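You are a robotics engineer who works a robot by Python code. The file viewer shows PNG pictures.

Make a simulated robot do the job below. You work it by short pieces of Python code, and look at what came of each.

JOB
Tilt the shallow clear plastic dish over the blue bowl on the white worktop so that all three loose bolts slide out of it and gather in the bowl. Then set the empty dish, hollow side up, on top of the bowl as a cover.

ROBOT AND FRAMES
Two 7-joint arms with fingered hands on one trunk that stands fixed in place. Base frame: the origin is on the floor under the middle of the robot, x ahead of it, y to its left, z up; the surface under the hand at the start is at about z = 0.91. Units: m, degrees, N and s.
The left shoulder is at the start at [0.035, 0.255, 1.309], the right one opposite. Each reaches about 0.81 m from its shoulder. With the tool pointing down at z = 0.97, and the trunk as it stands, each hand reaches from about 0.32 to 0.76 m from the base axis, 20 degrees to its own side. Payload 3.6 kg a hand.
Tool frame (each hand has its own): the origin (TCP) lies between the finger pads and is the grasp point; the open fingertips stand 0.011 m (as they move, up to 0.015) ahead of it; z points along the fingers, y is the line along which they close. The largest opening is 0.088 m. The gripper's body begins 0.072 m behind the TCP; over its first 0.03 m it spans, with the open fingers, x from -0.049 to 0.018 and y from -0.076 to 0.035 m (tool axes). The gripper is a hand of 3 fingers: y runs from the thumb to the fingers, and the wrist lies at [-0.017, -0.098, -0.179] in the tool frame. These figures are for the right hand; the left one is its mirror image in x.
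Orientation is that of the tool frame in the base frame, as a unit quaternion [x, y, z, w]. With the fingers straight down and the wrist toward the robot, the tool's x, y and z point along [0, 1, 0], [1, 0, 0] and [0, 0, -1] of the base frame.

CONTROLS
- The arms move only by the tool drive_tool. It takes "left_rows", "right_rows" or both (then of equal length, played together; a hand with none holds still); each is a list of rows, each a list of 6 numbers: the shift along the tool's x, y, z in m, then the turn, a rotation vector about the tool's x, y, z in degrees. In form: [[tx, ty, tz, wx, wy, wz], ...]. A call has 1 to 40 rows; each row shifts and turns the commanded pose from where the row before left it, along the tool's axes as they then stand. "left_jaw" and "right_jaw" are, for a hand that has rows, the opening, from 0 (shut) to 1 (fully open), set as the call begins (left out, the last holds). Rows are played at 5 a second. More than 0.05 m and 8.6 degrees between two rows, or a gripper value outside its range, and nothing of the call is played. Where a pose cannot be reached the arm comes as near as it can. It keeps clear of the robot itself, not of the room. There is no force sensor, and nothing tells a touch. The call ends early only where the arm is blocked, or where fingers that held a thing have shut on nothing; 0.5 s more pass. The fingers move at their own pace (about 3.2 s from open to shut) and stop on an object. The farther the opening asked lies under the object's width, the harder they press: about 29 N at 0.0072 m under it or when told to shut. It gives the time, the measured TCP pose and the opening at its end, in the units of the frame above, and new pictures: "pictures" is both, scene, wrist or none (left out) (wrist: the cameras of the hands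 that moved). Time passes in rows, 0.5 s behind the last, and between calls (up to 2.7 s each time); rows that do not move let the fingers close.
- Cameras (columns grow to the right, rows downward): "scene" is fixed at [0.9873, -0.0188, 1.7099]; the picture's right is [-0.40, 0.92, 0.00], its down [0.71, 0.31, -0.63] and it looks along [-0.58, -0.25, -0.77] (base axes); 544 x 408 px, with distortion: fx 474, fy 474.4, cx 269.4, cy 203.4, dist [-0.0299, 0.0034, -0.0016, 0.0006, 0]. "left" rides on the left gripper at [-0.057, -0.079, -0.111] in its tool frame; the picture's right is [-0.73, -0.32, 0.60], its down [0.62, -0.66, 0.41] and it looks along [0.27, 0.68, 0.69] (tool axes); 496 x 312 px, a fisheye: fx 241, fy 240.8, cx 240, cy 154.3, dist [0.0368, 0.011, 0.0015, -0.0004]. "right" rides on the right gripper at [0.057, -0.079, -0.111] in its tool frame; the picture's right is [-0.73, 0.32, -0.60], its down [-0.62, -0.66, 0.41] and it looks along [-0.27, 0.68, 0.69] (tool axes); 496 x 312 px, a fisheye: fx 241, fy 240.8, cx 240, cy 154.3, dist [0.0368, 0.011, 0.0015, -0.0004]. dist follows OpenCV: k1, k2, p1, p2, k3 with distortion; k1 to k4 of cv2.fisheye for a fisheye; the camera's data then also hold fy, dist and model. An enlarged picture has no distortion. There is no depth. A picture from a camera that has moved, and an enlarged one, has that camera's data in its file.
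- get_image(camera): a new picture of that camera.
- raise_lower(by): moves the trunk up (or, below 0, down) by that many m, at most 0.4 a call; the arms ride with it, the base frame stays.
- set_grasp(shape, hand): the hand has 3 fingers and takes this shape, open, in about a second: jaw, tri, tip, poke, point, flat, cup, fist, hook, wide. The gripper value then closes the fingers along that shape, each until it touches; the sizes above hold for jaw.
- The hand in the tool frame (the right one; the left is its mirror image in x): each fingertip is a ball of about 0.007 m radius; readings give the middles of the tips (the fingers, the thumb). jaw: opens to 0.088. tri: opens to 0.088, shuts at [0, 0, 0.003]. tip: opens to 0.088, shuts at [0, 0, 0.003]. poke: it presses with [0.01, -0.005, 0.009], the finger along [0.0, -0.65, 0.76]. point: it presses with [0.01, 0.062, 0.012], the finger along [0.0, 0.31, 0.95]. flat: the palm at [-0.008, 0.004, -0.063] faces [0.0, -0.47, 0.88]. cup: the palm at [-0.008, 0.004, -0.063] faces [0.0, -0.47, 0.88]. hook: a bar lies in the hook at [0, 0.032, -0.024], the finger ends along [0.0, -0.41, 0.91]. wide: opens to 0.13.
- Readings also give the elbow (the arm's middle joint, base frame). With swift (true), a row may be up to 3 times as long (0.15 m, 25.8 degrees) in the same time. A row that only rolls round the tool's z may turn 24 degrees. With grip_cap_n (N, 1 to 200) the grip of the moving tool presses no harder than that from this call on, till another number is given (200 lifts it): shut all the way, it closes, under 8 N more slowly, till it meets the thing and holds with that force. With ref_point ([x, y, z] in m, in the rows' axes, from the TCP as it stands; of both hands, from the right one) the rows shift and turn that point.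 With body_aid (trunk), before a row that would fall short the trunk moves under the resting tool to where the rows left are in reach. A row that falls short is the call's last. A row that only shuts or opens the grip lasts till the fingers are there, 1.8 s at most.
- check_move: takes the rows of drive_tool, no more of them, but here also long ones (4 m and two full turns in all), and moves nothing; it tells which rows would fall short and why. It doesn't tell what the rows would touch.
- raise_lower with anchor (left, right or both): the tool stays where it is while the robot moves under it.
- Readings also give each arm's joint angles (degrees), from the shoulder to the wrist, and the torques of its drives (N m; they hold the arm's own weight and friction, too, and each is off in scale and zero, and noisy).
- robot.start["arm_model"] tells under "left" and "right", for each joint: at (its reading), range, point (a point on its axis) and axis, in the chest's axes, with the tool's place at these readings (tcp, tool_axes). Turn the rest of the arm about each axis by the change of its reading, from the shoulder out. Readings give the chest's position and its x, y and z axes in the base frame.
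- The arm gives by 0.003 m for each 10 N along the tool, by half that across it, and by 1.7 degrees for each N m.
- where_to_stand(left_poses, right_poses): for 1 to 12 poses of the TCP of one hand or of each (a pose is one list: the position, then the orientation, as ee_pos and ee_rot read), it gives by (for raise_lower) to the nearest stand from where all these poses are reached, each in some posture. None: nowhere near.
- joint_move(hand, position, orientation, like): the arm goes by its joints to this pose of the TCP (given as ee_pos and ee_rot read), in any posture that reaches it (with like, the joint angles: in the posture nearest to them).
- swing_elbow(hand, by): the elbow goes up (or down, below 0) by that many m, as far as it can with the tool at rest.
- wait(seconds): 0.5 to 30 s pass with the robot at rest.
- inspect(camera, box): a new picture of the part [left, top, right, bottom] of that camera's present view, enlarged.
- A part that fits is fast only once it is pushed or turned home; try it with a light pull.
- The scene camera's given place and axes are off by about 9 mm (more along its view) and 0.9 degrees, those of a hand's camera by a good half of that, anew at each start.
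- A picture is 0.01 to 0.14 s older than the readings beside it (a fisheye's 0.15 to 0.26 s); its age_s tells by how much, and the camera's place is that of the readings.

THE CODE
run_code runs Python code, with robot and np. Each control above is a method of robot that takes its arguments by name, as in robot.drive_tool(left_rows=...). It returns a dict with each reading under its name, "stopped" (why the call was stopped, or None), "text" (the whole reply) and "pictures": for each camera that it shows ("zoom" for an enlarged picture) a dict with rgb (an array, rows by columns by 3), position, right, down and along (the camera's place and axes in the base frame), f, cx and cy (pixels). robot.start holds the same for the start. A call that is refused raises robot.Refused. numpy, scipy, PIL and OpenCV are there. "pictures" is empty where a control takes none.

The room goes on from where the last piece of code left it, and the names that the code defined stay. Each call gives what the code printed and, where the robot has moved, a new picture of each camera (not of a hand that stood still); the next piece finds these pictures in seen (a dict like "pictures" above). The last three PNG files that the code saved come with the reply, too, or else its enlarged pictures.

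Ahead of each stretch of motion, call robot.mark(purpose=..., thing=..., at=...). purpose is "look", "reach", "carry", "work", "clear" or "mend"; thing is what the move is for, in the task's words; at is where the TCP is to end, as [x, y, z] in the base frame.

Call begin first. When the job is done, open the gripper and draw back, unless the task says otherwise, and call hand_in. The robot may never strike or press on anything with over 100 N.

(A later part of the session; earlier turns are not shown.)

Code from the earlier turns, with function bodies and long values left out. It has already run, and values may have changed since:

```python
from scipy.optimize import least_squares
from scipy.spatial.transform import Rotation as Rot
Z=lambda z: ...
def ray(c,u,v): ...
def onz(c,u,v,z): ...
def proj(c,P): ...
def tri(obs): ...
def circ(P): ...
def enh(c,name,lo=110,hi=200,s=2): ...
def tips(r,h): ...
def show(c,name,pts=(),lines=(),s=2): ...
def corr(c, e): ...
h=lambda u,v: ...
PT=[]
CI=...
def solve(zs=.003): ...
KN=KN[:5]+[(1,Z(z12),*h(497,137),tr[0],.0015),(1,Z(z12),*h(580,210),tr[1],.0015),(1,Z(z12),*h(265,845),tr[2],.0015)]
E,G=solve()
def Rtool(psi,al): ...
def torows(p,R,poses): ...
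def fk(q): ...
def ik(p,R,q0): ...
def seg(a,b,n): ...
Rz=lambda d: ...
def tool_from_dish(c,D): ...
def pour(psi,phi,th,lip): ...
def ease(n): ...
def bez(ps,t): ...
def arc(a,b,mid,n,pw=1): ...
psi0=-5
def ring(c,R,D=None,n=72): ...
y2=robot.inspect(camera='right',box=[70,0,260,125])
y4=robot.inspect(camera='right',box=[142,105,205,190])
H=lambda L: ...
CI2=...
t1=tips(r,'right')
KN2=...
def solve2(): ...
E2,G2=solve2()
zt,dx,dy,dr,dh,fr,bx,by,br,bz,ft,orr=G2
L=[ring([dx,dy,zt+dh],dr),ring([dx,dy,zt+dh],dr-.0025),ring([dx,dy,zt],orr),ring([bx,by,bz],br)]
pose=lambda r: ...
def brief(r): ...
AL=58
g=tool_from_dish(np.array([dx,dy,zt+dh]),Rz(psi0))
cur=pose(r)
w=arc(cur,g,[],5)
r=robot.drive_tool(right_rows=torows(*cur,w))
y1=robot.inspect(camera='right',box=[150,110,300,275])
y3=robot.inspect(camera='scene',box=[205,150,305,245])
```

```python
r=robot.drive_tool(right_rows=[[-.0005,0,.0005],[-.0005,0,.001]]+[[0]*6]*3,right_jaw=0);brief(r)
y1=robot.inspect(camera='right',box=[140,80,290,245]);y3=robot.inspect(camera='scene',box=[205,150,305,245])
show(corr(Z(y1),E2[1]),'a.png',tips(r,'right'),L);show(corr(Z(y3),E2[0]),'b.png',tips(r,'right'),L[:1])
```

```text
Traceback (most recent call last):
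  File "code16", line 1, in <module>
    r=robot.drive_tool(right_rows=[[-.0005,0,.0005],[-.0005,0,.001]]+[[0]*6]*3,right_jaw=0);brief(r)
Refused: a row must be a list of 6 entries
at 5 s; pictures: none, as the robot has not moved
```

```python
r=robot.drive_tool(right_rows=[[-.0005,0,.0005,0,0,0],[-.0005,0,.001,0,0,0]]+[[0]*6]*3,right_jaw=0);brief(r)
y1=robot.inspect(camera='right',box=[140,80,290,245]);y3=robot.inspect(camera='scene',box=[205,150,305,245])
show(corr(Z(y1),E2[1]),'a.png',tips(r,'right'),L);show(corr(Z(y3),E2[0]),'b.png',tips(r,'right'),L[:1])
```

```text
{'stopped': None, 'time_s': 8.1, 'right_ee_pos': [0.4061, -0.2998, 0.9325], 'right_ee_rot': [0.709, 0.648, 0.189, 0.206], 'right_opening': 0.0002, 'right_fingertips': [[0.0088, 0.0061, 0.0023], [-0.0099, 0.0063, 0.0029], [0.0, -0.006, 0.0014]], 'right_joint angles': [-2.0, 57.1, -43.0, 123.2, -38.8, -55.2, 92.1], 'right_joint torques': [2.05, 6.16, 2.99, 2.03, -0.32, 0.08, 0.14]}
at 8 s; pictures: scene, right, a.png, b.png
```

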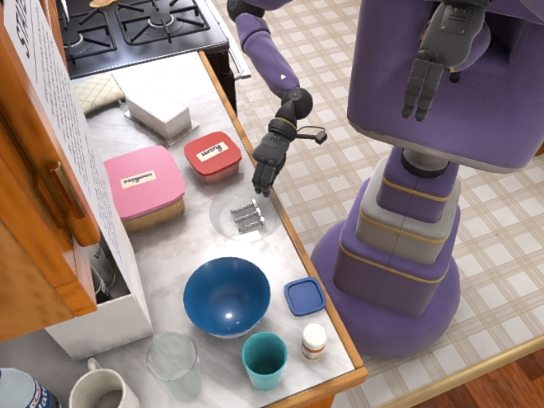

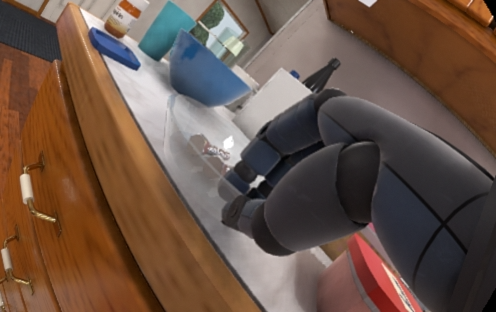

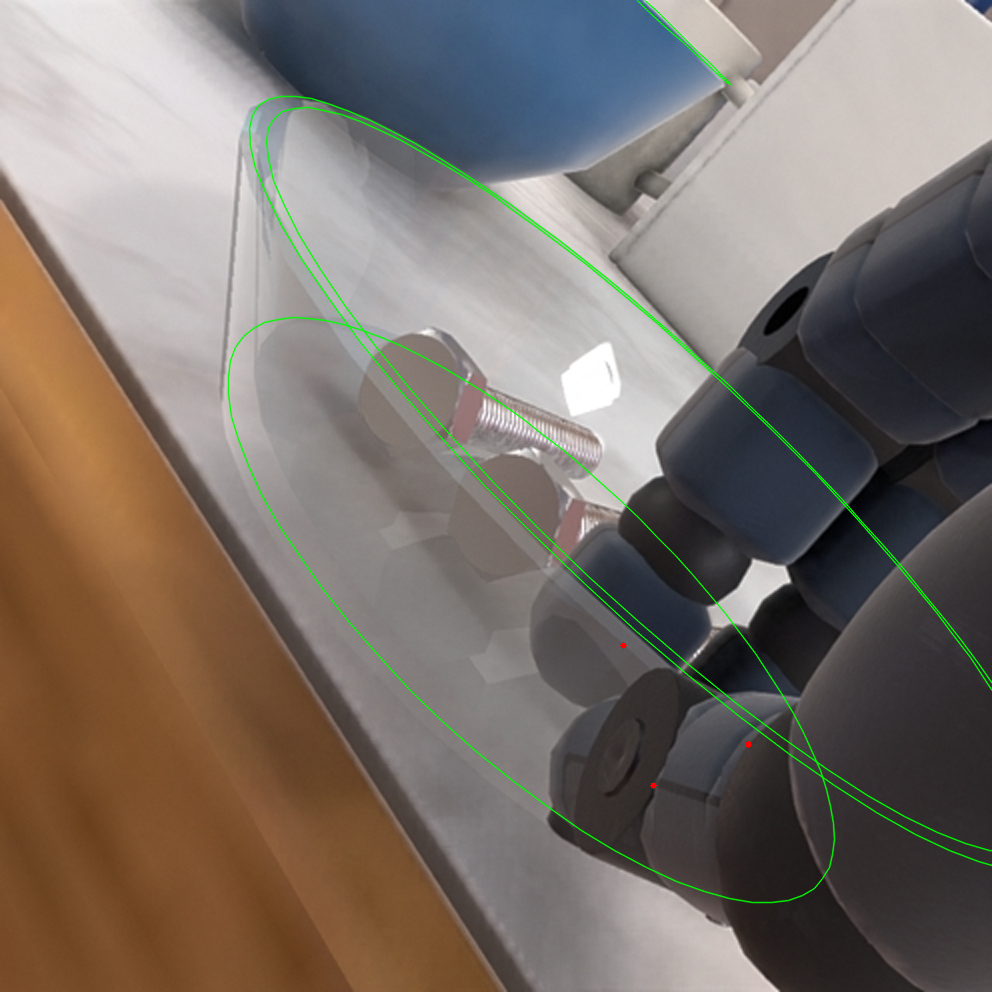

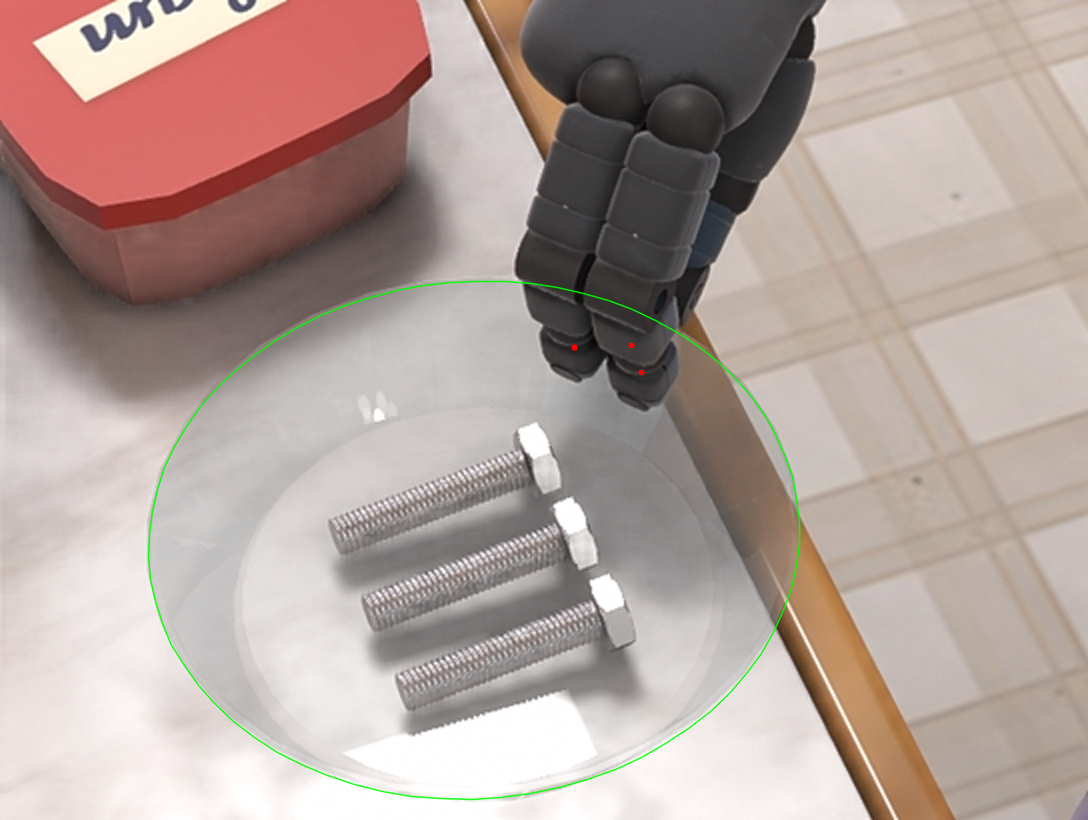

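```python
cur=pose(r)
# dish pose in the tool frame
Tc=cur[1].inv().apply(np.array([dx-.0007,dy,zt+dh])-cur[0]);TD=cur[1].inv()*Rz(psi0)
def dish_of(p):return p[0]+p[1].apply(Tc),p[1]*TD
def dlines(p):
    c,D=dish_of(p);return [ring(c,dr,D),ring(c+D.apply([0,0,-dh]),orr,D)]
robot.mark(purpose='carry',thing='clear plastic dish',at=[.59,-.2,1.04])
w=arc(cur,(cur[0]+[.002,.001,.035],cur[1]),[],6)
r=robot.drive_tool(right_rows=torows(*cur,w));brief(r)
y1=robot.inspect(camera='right',box=[140,80,290,245]);y3=robot.inspect(camera='scene',box=[195,145,300,245])
show(corr(Z(y1),E2[1]),'a.png',tips(r,'right'),dlines(pose(r)));show(corr(Z(y3),E2[0]),'b.png',tips(r,'right'),dlines(pose(r)))
```

```text
{'stopped': None, 'time_s': 9.6, 'right_ee_pos': [0.408, -0.2981, 0.9665], 'right_ee_rot': [0.71, 0.648, 0.186, 0.203], 'right_opening': 0.0001, 'right_fingertips': [[0.0099, 0.0066, 0.003], [-0.0098, 0.0073, 0.003], [-0.0002, -0.0054, 0.0015]], 'right_joint angles': [-0.7, 60.1, -41.2, 129.1, -32.5, -58.4, 88.0], 'right_joint torques': [4.33, 6.86, 4.09, 3.31, -0.88, 0.05, 0.19]}
at 10 s; pictures: scene, right, a.png, b.png
```

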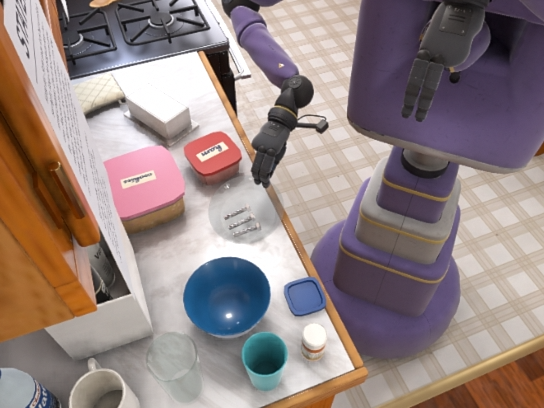

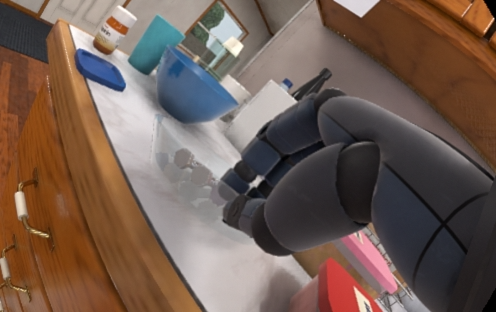

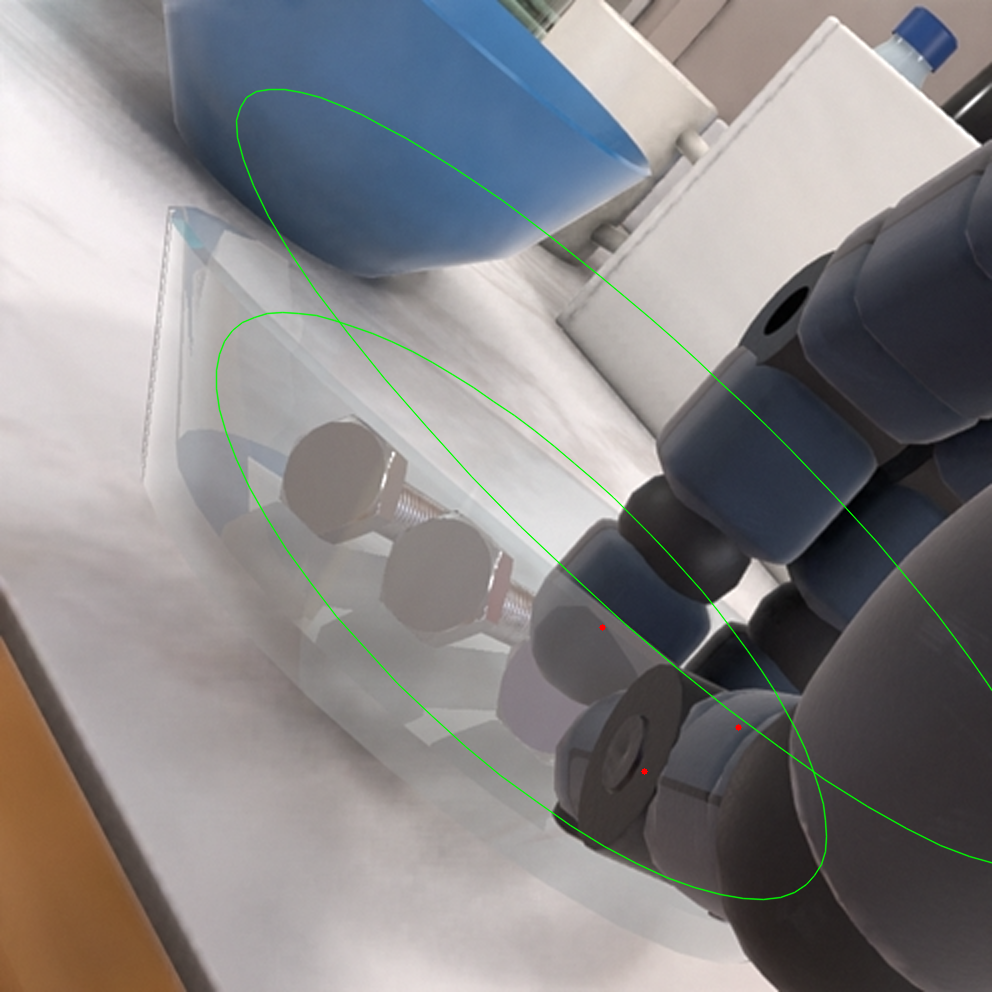

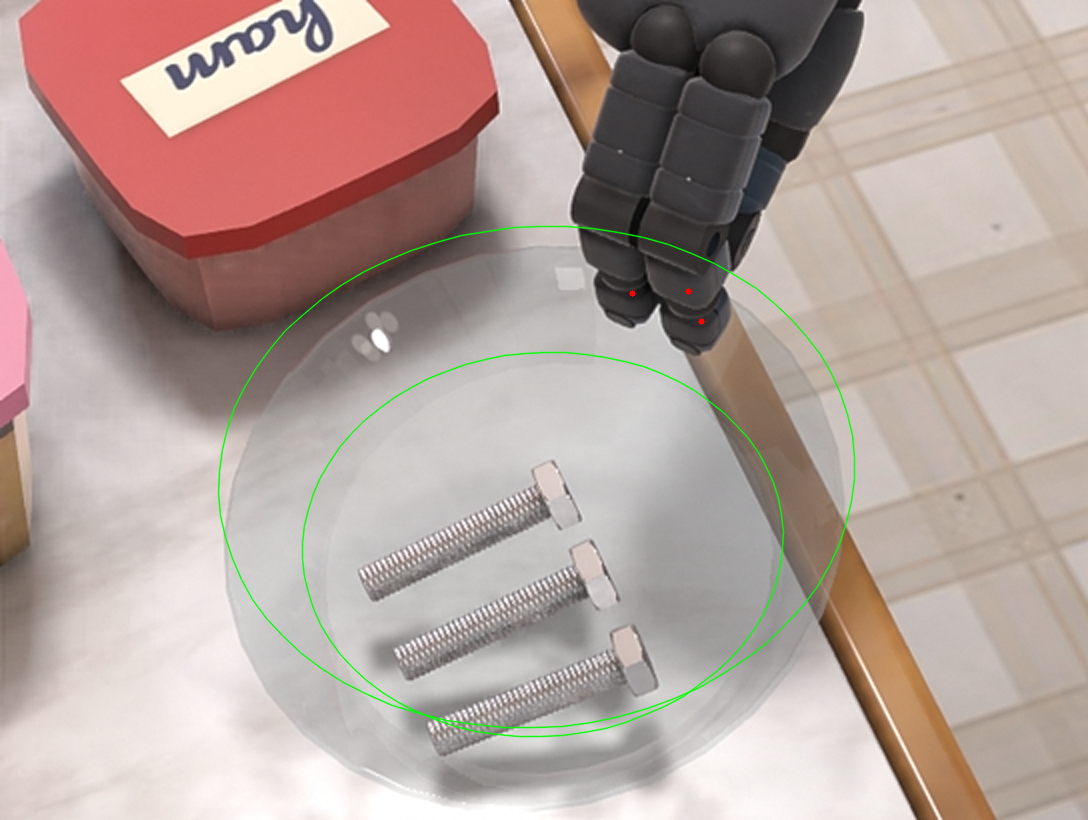

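```python
y3=robot.inspect(camera='scene',box=[195,165,295,250]);y1=robot.inspect(camera='right',box=[135,95,285,250])
enh(Z(y3),'a.png',130,225);enh(Z(y1),'b.png',100,200)
```

```text
at 10 s; pictures: a.png, b.png
```

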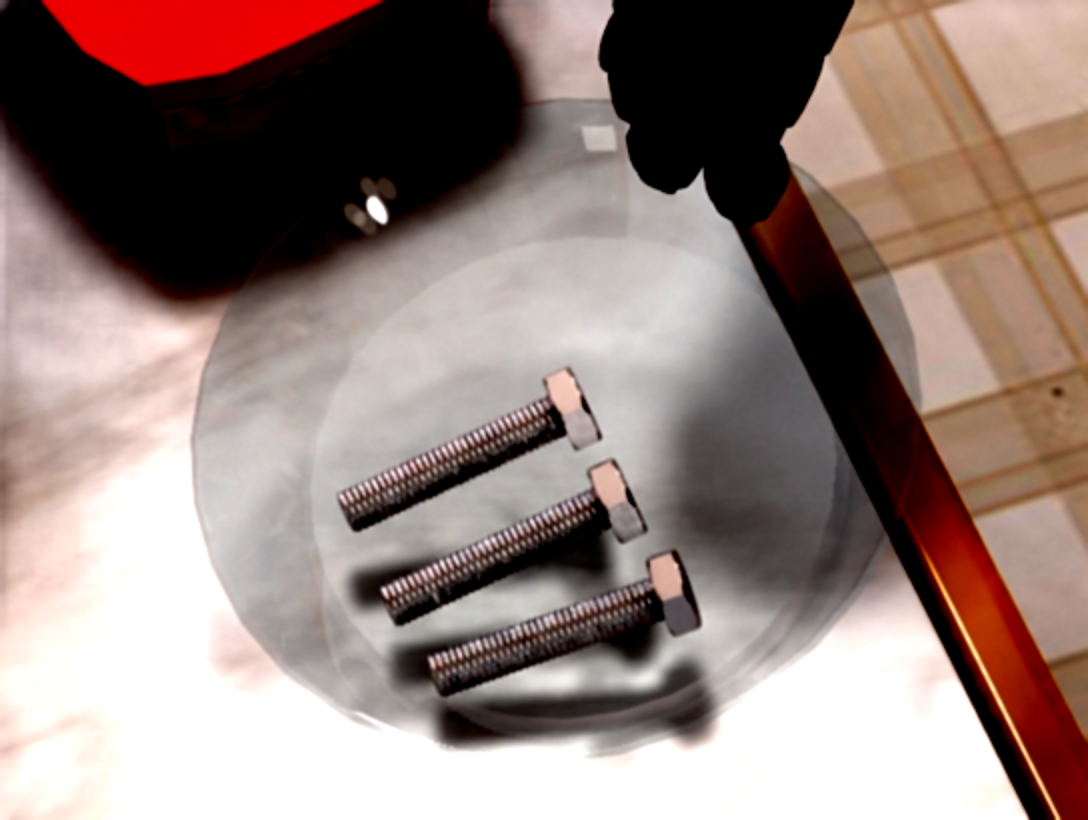

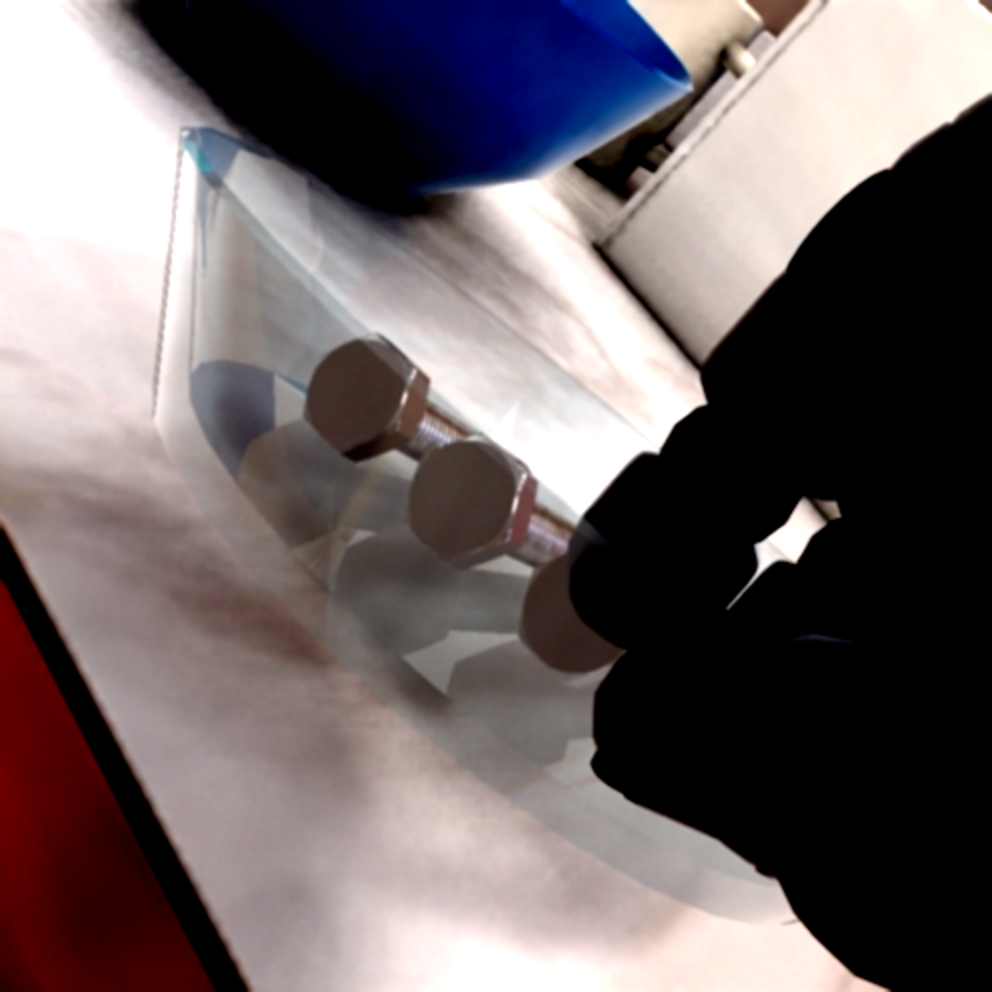

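```python
def fitdish(obs,p,c0=None,D0=None):
    if c0 is None:c0,D0=dish_of(p)
    def mk(x):return c0+x[:3],D0*Rot.from_rotvec([x[3],x[4],0])
    def res(x):
        c,D=mk(x);out=[]
        for kind,i,cam,pts in obs:
            cc=corr(cam,E2[i]);R_,z_={'rim':(dr,0),'floor':(fr,-dh+ft),'bot':(orr,-dh)}[kind]
            P=ring(c+D.apply([0,0,z_]),R_,D,360)-cc['position'];N=np.linalg.norm(P,axis=1);U=P/N[:,None]
            for u,v in pts:
                o,d=ray(cc,u,v);A=U[:-1];B=U[1:]-A;t=np.clip(((d-A)*B).sum(1)/(B*B).sum(1),0,1)
                e=np.linalg.norm(A+B*t[:,None]-d,axis=1);k=e.argmin();out.append(e[k]*N[k]*np.sign(np.cross(A[k],B[k])@d)/.001)
        return np.array(out)
    s=least_squares(res,np.zeros(5),x_scale=[.01]*3+[.1]*2,loss='soft_l1');c,D=mk(s.x)
    n=D.apply([0,0,1]);nt=p[1].inv().apply(n)
    print('rms',np.sqrt(np.mean(s.fun**2)).round(2),'centre',c,'normal',n,'tilt',np.degrees(np.arccos(n[2])).round(1),'level AL',np.degrees(np.arctan2(-nt[2],nt[1])).round(1),'roll',np.degrees(np.arcsin(nt[0])).round(1))
    print('lowest',ring(c+D.apply([0,0,-dh]),orr,D)[:,2].min().round(4),'centre in tool',p[1].inv().apply(c-p[0]))
    T=D.inv().apply(tips(r,'right')-c);print('tips radial,z',np.c_[np.linalg.norm(T[:,:2],axis=1),T[:,2]].round(4).tolist())
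    return c,D
obs=[('rim',0,Z(y3),H([(192,440),(205,370),(240,290),(560,98),(850,215),(900,310),(918,400),(870,570),(790,668),(690,732),(590,756),(360,718),(260,640),(208,540)])),
('floor',0,Z(y3),H([(312,480),(350,360),(440,275),(580,237),(700,258),(836,450)])),
('rim',1,Z(y1),H([(181,130),(240,140),(460,295),(580,383),(655,445),(260,230),(340,310),(560,500)])),
('bot',1,Z(y1),H([(154,415),(190,495),(270,590),(480,775),(600,858),(700,908),(760,922)]))]
c0,D0=dish_of(pose(r));c,D=fitdish(obs,pose(r),c0+[0,0,-.018],D0*Rot.from_euler('y',14,degrees=True))
```

```text
rms 0.5 centre [ 0.4808 -0.3062  0.9529] normal [ 0.2248 -0.015   0.9743] tilt 13.0 level AL 45.0 roll 0.4
lowest 0.9106 centre in tool [-0.0015  0.0549  0.0503]
tips radial,z [[0.0686, -0.0006], [0.0676, -0.0003], [0.0772, -0.0081]]
at 10 s; pictures: none, as the robot has not moved
```

```python
import os
print(sorted(os.listdir('.')))
y5=robot.inspect(camera='left',box=[392,88,496,192]);y6=robot.inspect(camera='right',box=[200,150,285,235])
LL=[ring(c,dr,D),ring(c+D.apply([0,0,-dh+ft]),fr,D)]
show(corr(Z(y5),E2[2]),'a.png',tips(r,'right'),LL);show(corr(Z(y6),E2[1]),'b.png',tips(r,'right'),LL[:1]);enh(Z(y6),'c.png',10,160)
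```

```text
['.link', '.mark', '.new', '.shown', 'a.png', 'b.png', 'c.png', 'now.json', 'pics', 'printed.txt']
at 10 s; pictures: a.png, b.png, c.png
```

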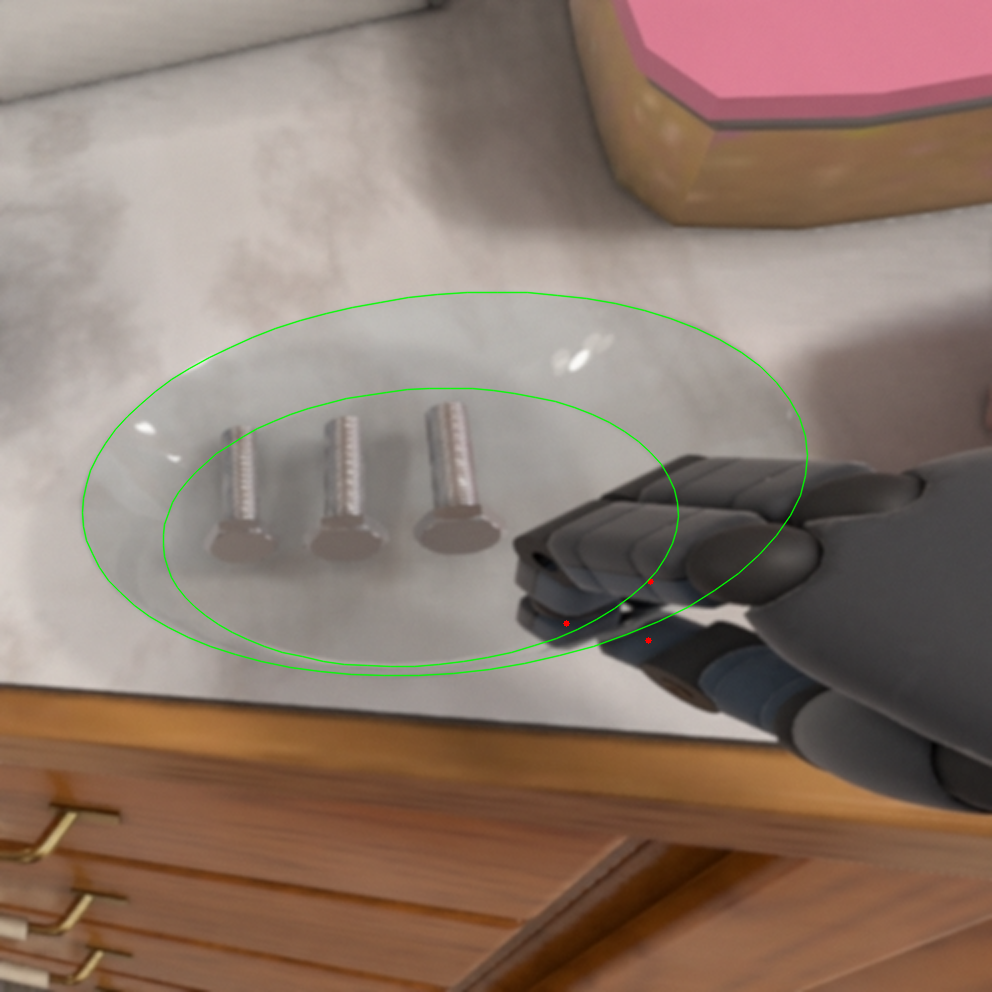

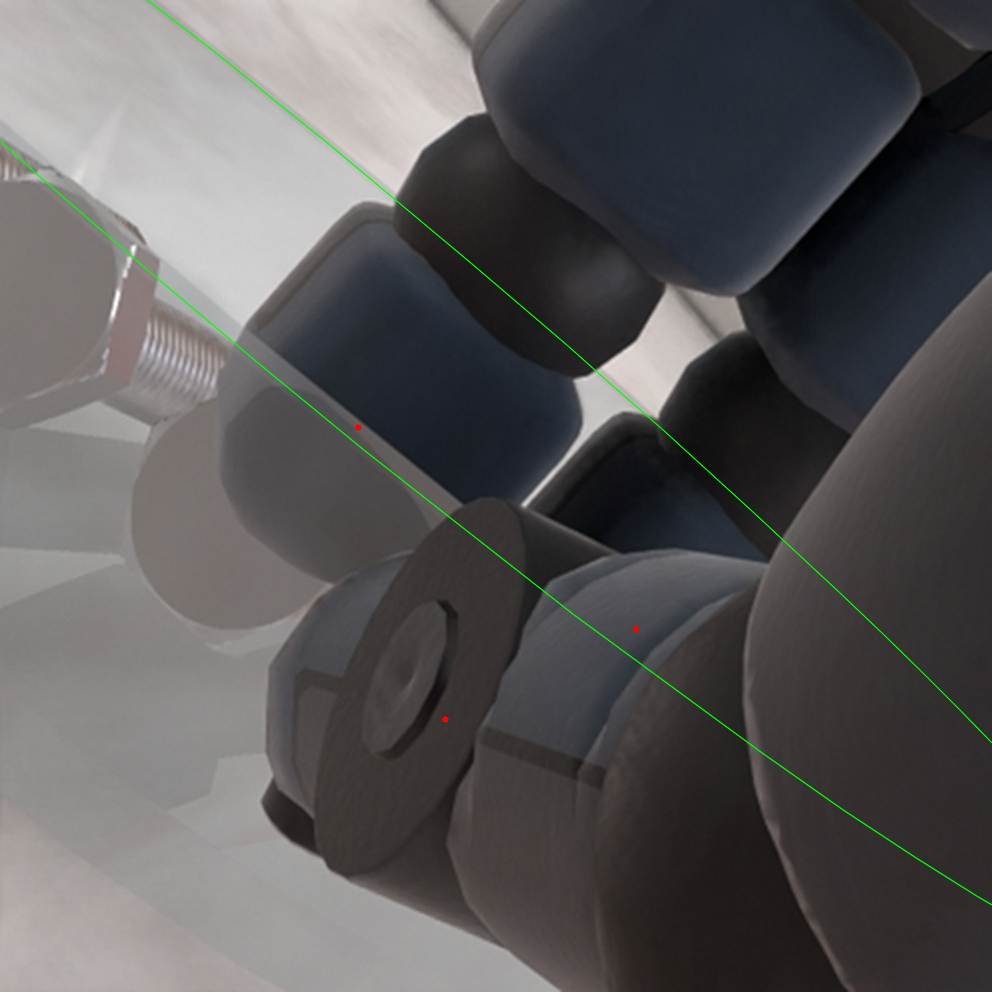

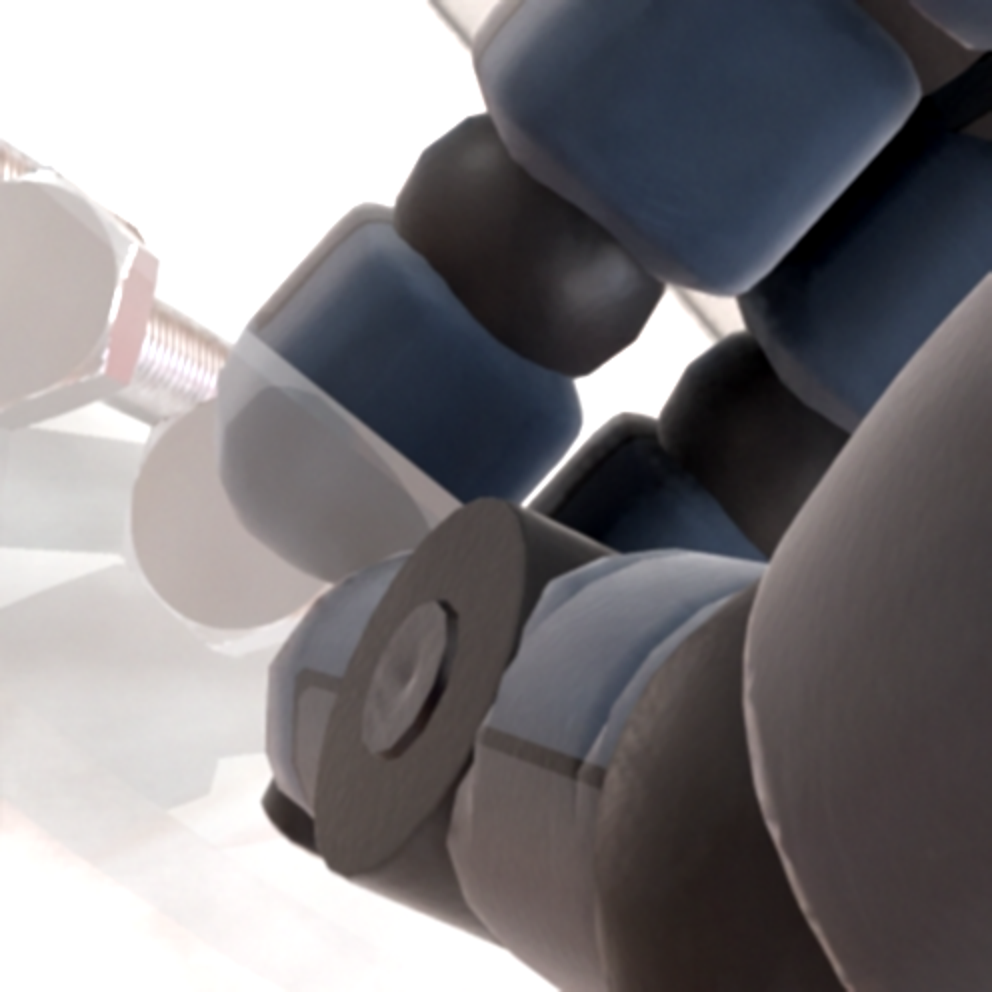

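```python
cur=pose(r);Tc=cur[1].inv().apply(c-cur[0]);TD=cur[1].inv()*D
def tool_of(c,D):
    R=D*TD.inv();return c-R.apply(Tc),R
far=c+D.apply([orr,0,-dh]);print(far)
Df=Rz(psi0);cf=np.r_[far[:2],zt]-Df.apply([orr,0,-dh]);flat=tool_of(cf,Df);print(cf,flat[0],flat[1].as_quat())
down=Df.apply([.51,0,-.86])
g2=(flat[0]+down*.0078+Df.apply([0,.001,0]),Rtool(psi0,40))
w1=arc(cur,flat,[],6);w2=arc(flat,g2,[],3)
for al in (35,28,22):
    w3=arc(g2,(g2[0]+[.004,0,.03],Rtool(psi0,al)),[],4);w3+=arc(w3[-1],(np.array([.58,-.22,1.06]),Rtool(5,al)),[[.43,-.29,1.06]],8)
    print(al,robot.check_move(right_rows=torows(*cur,w1+w2+w3))['text'].split('\n')[0])
print(g2[0],g2[0]+g2[1].apply([[0,-.011,.003],[0,.011,.003]]))
```

```text
[ 0.5325 -0.3109  0.9106]
[ 0.4726 -0.3057  0.9401] [ 0.3986 -0.2976  0.9368] [0.6827 0.6226 0.2603 0.2803]
35 every row is in reach
28 every row is in reach
22 every row is in reach
[ 0.4027 -0.2969  0.9301] [[ 0.3979 -0.2965  0.9198]
 [ 0.412  -0.2977  0.9366]]
at 10 s; pictures: scene
```

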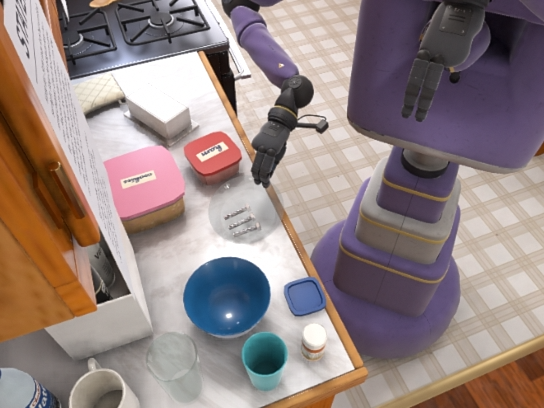

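```python
robot.mark(purpose='mend',thing='clear plastic dish',at=[float(v) for v in g2[0]])
r=robot.drive_tool(right_rows=torows(*cur,w1));brief(r)
if r['stopped'] is None:
    cur=pose(r)
    r=robot.drive_tool(right_rows=[[0]*6]*2+torows(*cur,arc(cur,g2,[],3)),right_jaw=.09);brief(r)
L=[ring(cf,dr),ring(cf-[0,0,dh],orr)]
y1=robot.inspect(camera='right',box=[135,95,285,250]);y3=robot.inspect(camera='scene',box=[200,160,300,245])
show(corr(Z(y1),E2[1]),'a.png',tips(r,'right'),L);show(corr(Z(y3),E2[0]),'b.png',tips(r,'right'),L[:1])
```

```text
{'stopped': None, 'time_s': 11.3, 'right_ee_pos': [0.4012, -0.298, 0.9393], 'right_ee_rot': [0.682, 0.621, 0.264, 0.282], 'right_opening': 0.0001, 'right_fingertips': [[0.0099, 0.0066, 0.003], [-0.0098, 0.0073, 0.003], [-0.0002, -0.0054, 0.0015]], 'right_joint angles': [-7.8, 53.7, -42.4, 118.8, -63.8, -55.2, 106.8], 'right_joint torques': [0.31, 6.27, 1.88, 1.76, -0.02, -0.04, 0.14]}
{'stopped': None, 'time_s': 13.2, 'right_ee_pos': [0.4012, -0.2976, 0.9281], 'right_ee_rot': [0.669, 0.612, 0.282, 0.312], 'right_opening': 0.0094, 'right_fingertips': [[0.0103, 0.0126, 0.0034], [-0.0101, 0.0121, 0.0035], [0.0013, -0.0076, 0.0018]], 'right_joint angles': [-8.0, 50.7, -43.4, 113.6, -73.4, -55.6, 112.5], 'right_joint torques': [2.22, 5.33, 2.27, 2.9, -0.34, -0.07, 0.14]}
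at 13 s; pictures: scene, right, a.png, b.png
```

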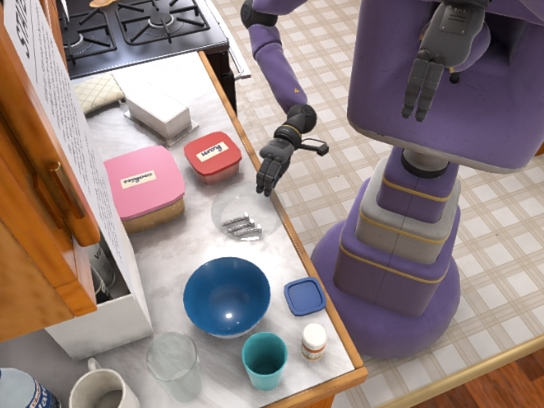

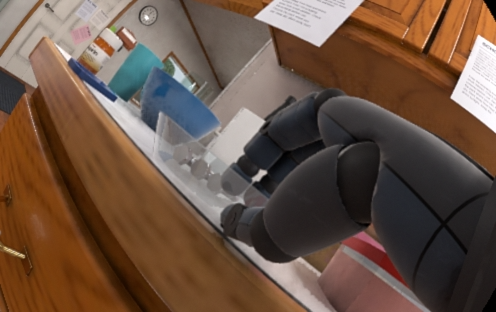

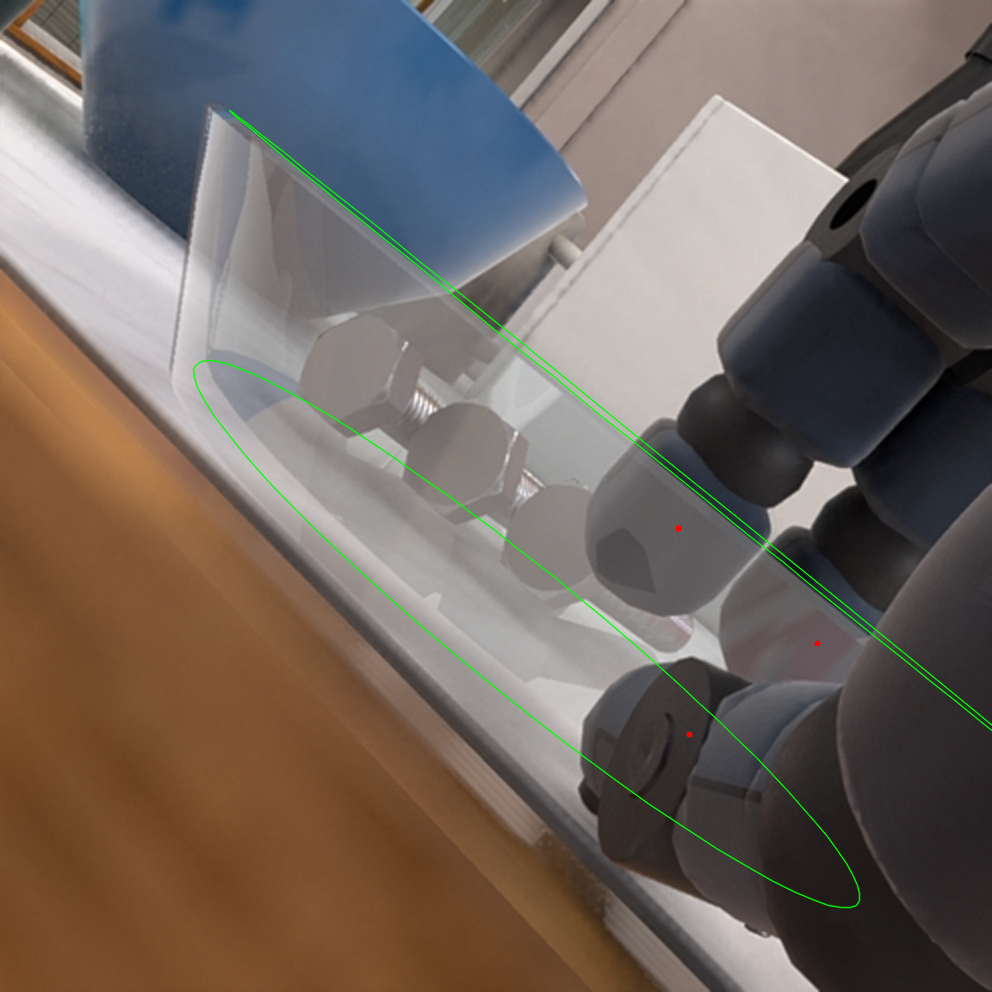

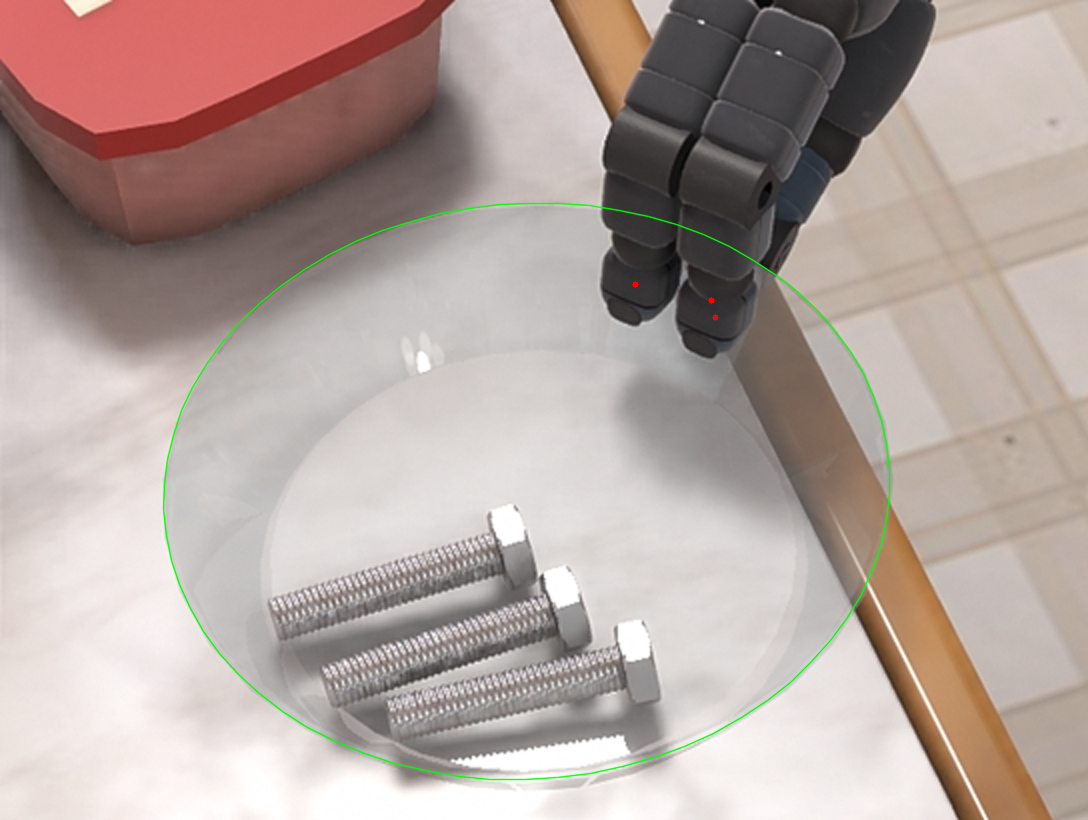

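```python
cur=pose(r)
r=robot.drive_tool(right_rows=torows(*cur,seg(cur,(cur[0]+[.0015,0,0],cur[1]),2))+[[0]*6],right_jaw=0);brief(r)
y1=robot.inspect(camera='right',box=[135,95,285,250]);y3=robot.inspect(camera='scene',box=[200,160,300,245])
show(corr(Z(y1),E2[1]),'a.png',tips(r,'right'),L);show(corr(Z(y3),E2[0]),'b.png',tips(r,'right'),L[:1])
```

```text
{'stopped': None, 'time_s': 14.7, 'right_ee_pos': [0.4032, -0.2978, 0.9263], 'right_ee_rot': [0.669, 0.613, 0.282, 0.312], 'right_opening': 0.0018, 'right_fingertips': [[0.0099, 0.0087, 0.0033], [-0.0102, 0.0088, 0.0026], [-0.0003, -0.0034, 0.001]], 'right_joint angles': [-7.8, 50.6, -43.4, 113.5, -73.1, -55.5, 112.3], 'right_joint torques': [2.61, 5.87, 3.21, 3.65, -0.84, -0.34, 0.19]}
at 15 s; pictures: scene, right, a.png, b.png
```

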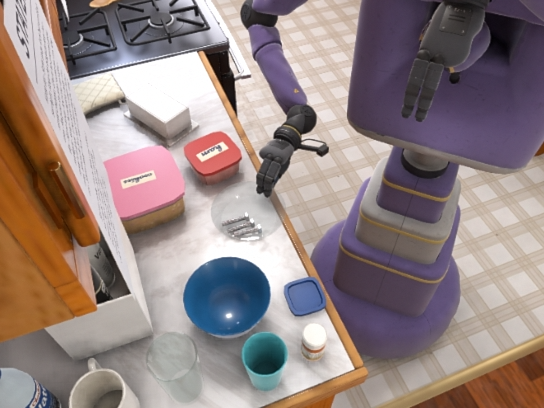

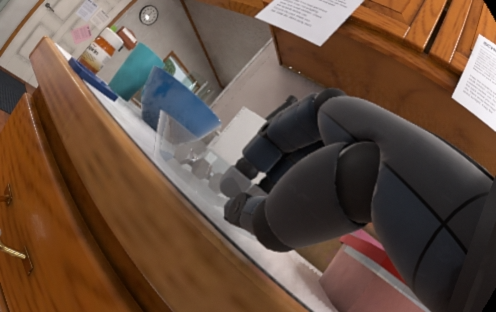

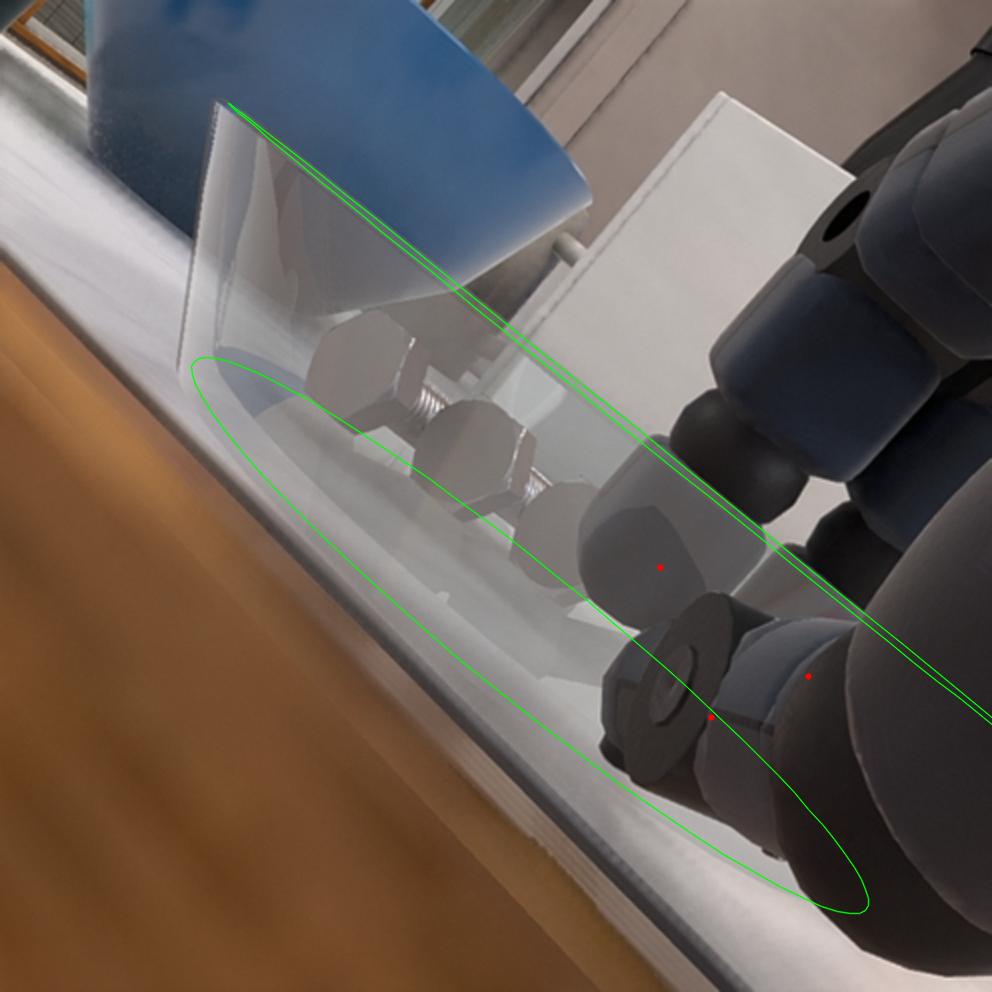

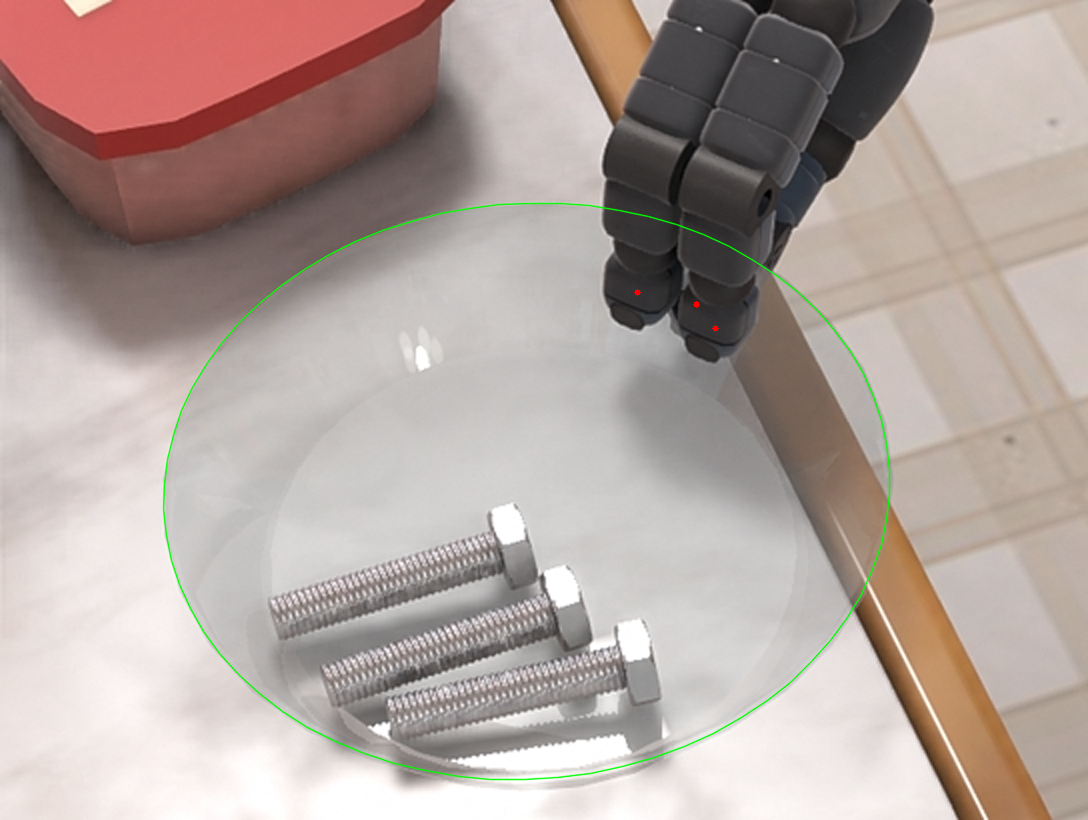

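```python
cur=pose(r);Tc=cur[1].inv().apply(cf-cur[0]);TD=cur[1].inv()*Df
robot.mark(purpose='carry',thing='clear plastic dish',at=[.59,-.2,1.04])
w=arc(cur,(cur[0]+[.003,.001,.03],Rtool(psi0,31)),[],7,1.3)
r=robot.drive_tool(right_rows=torows(*cur,w));brief(r)
y1=robot.inspect(camera='right',box=[125,95,285,260]);y3=robot.inspect(camera='scene',box=[195,155,300,245])
show(corr(Z(y1),E2[1]),'a.png',tips(r,'right'),dlines(pose(r)));show(corr(Z(y3),E2[0]),'b.png',tips(r,'right'),dlines(pose(r))[:1])
```

```text
{'stopped': None, 'time_s': 16.6, 'right_ee_pos': [0.4061, -0.2973, 0.9567], 'right_ee_rot': [0.641, 0.589, 0.336, 0.36], 'right_opening': 0.0015, 'right_fingertips': [[0.0102, 0.0101, 0.0028], [-0.0101, 0.011, 0.0035], [-0.0003, -0.0034, 0.001]], 'right_joint angles': [-8.3, 50.3, -43.1, 112.9, -84.1, -58.8, 119.2], 'right_joint torques': [3.47, 6.06, 3.49, 4.1, -0.96, -0.59, 0.2]}
at 17 s; pictures: scene, right, a.png, b.png
```

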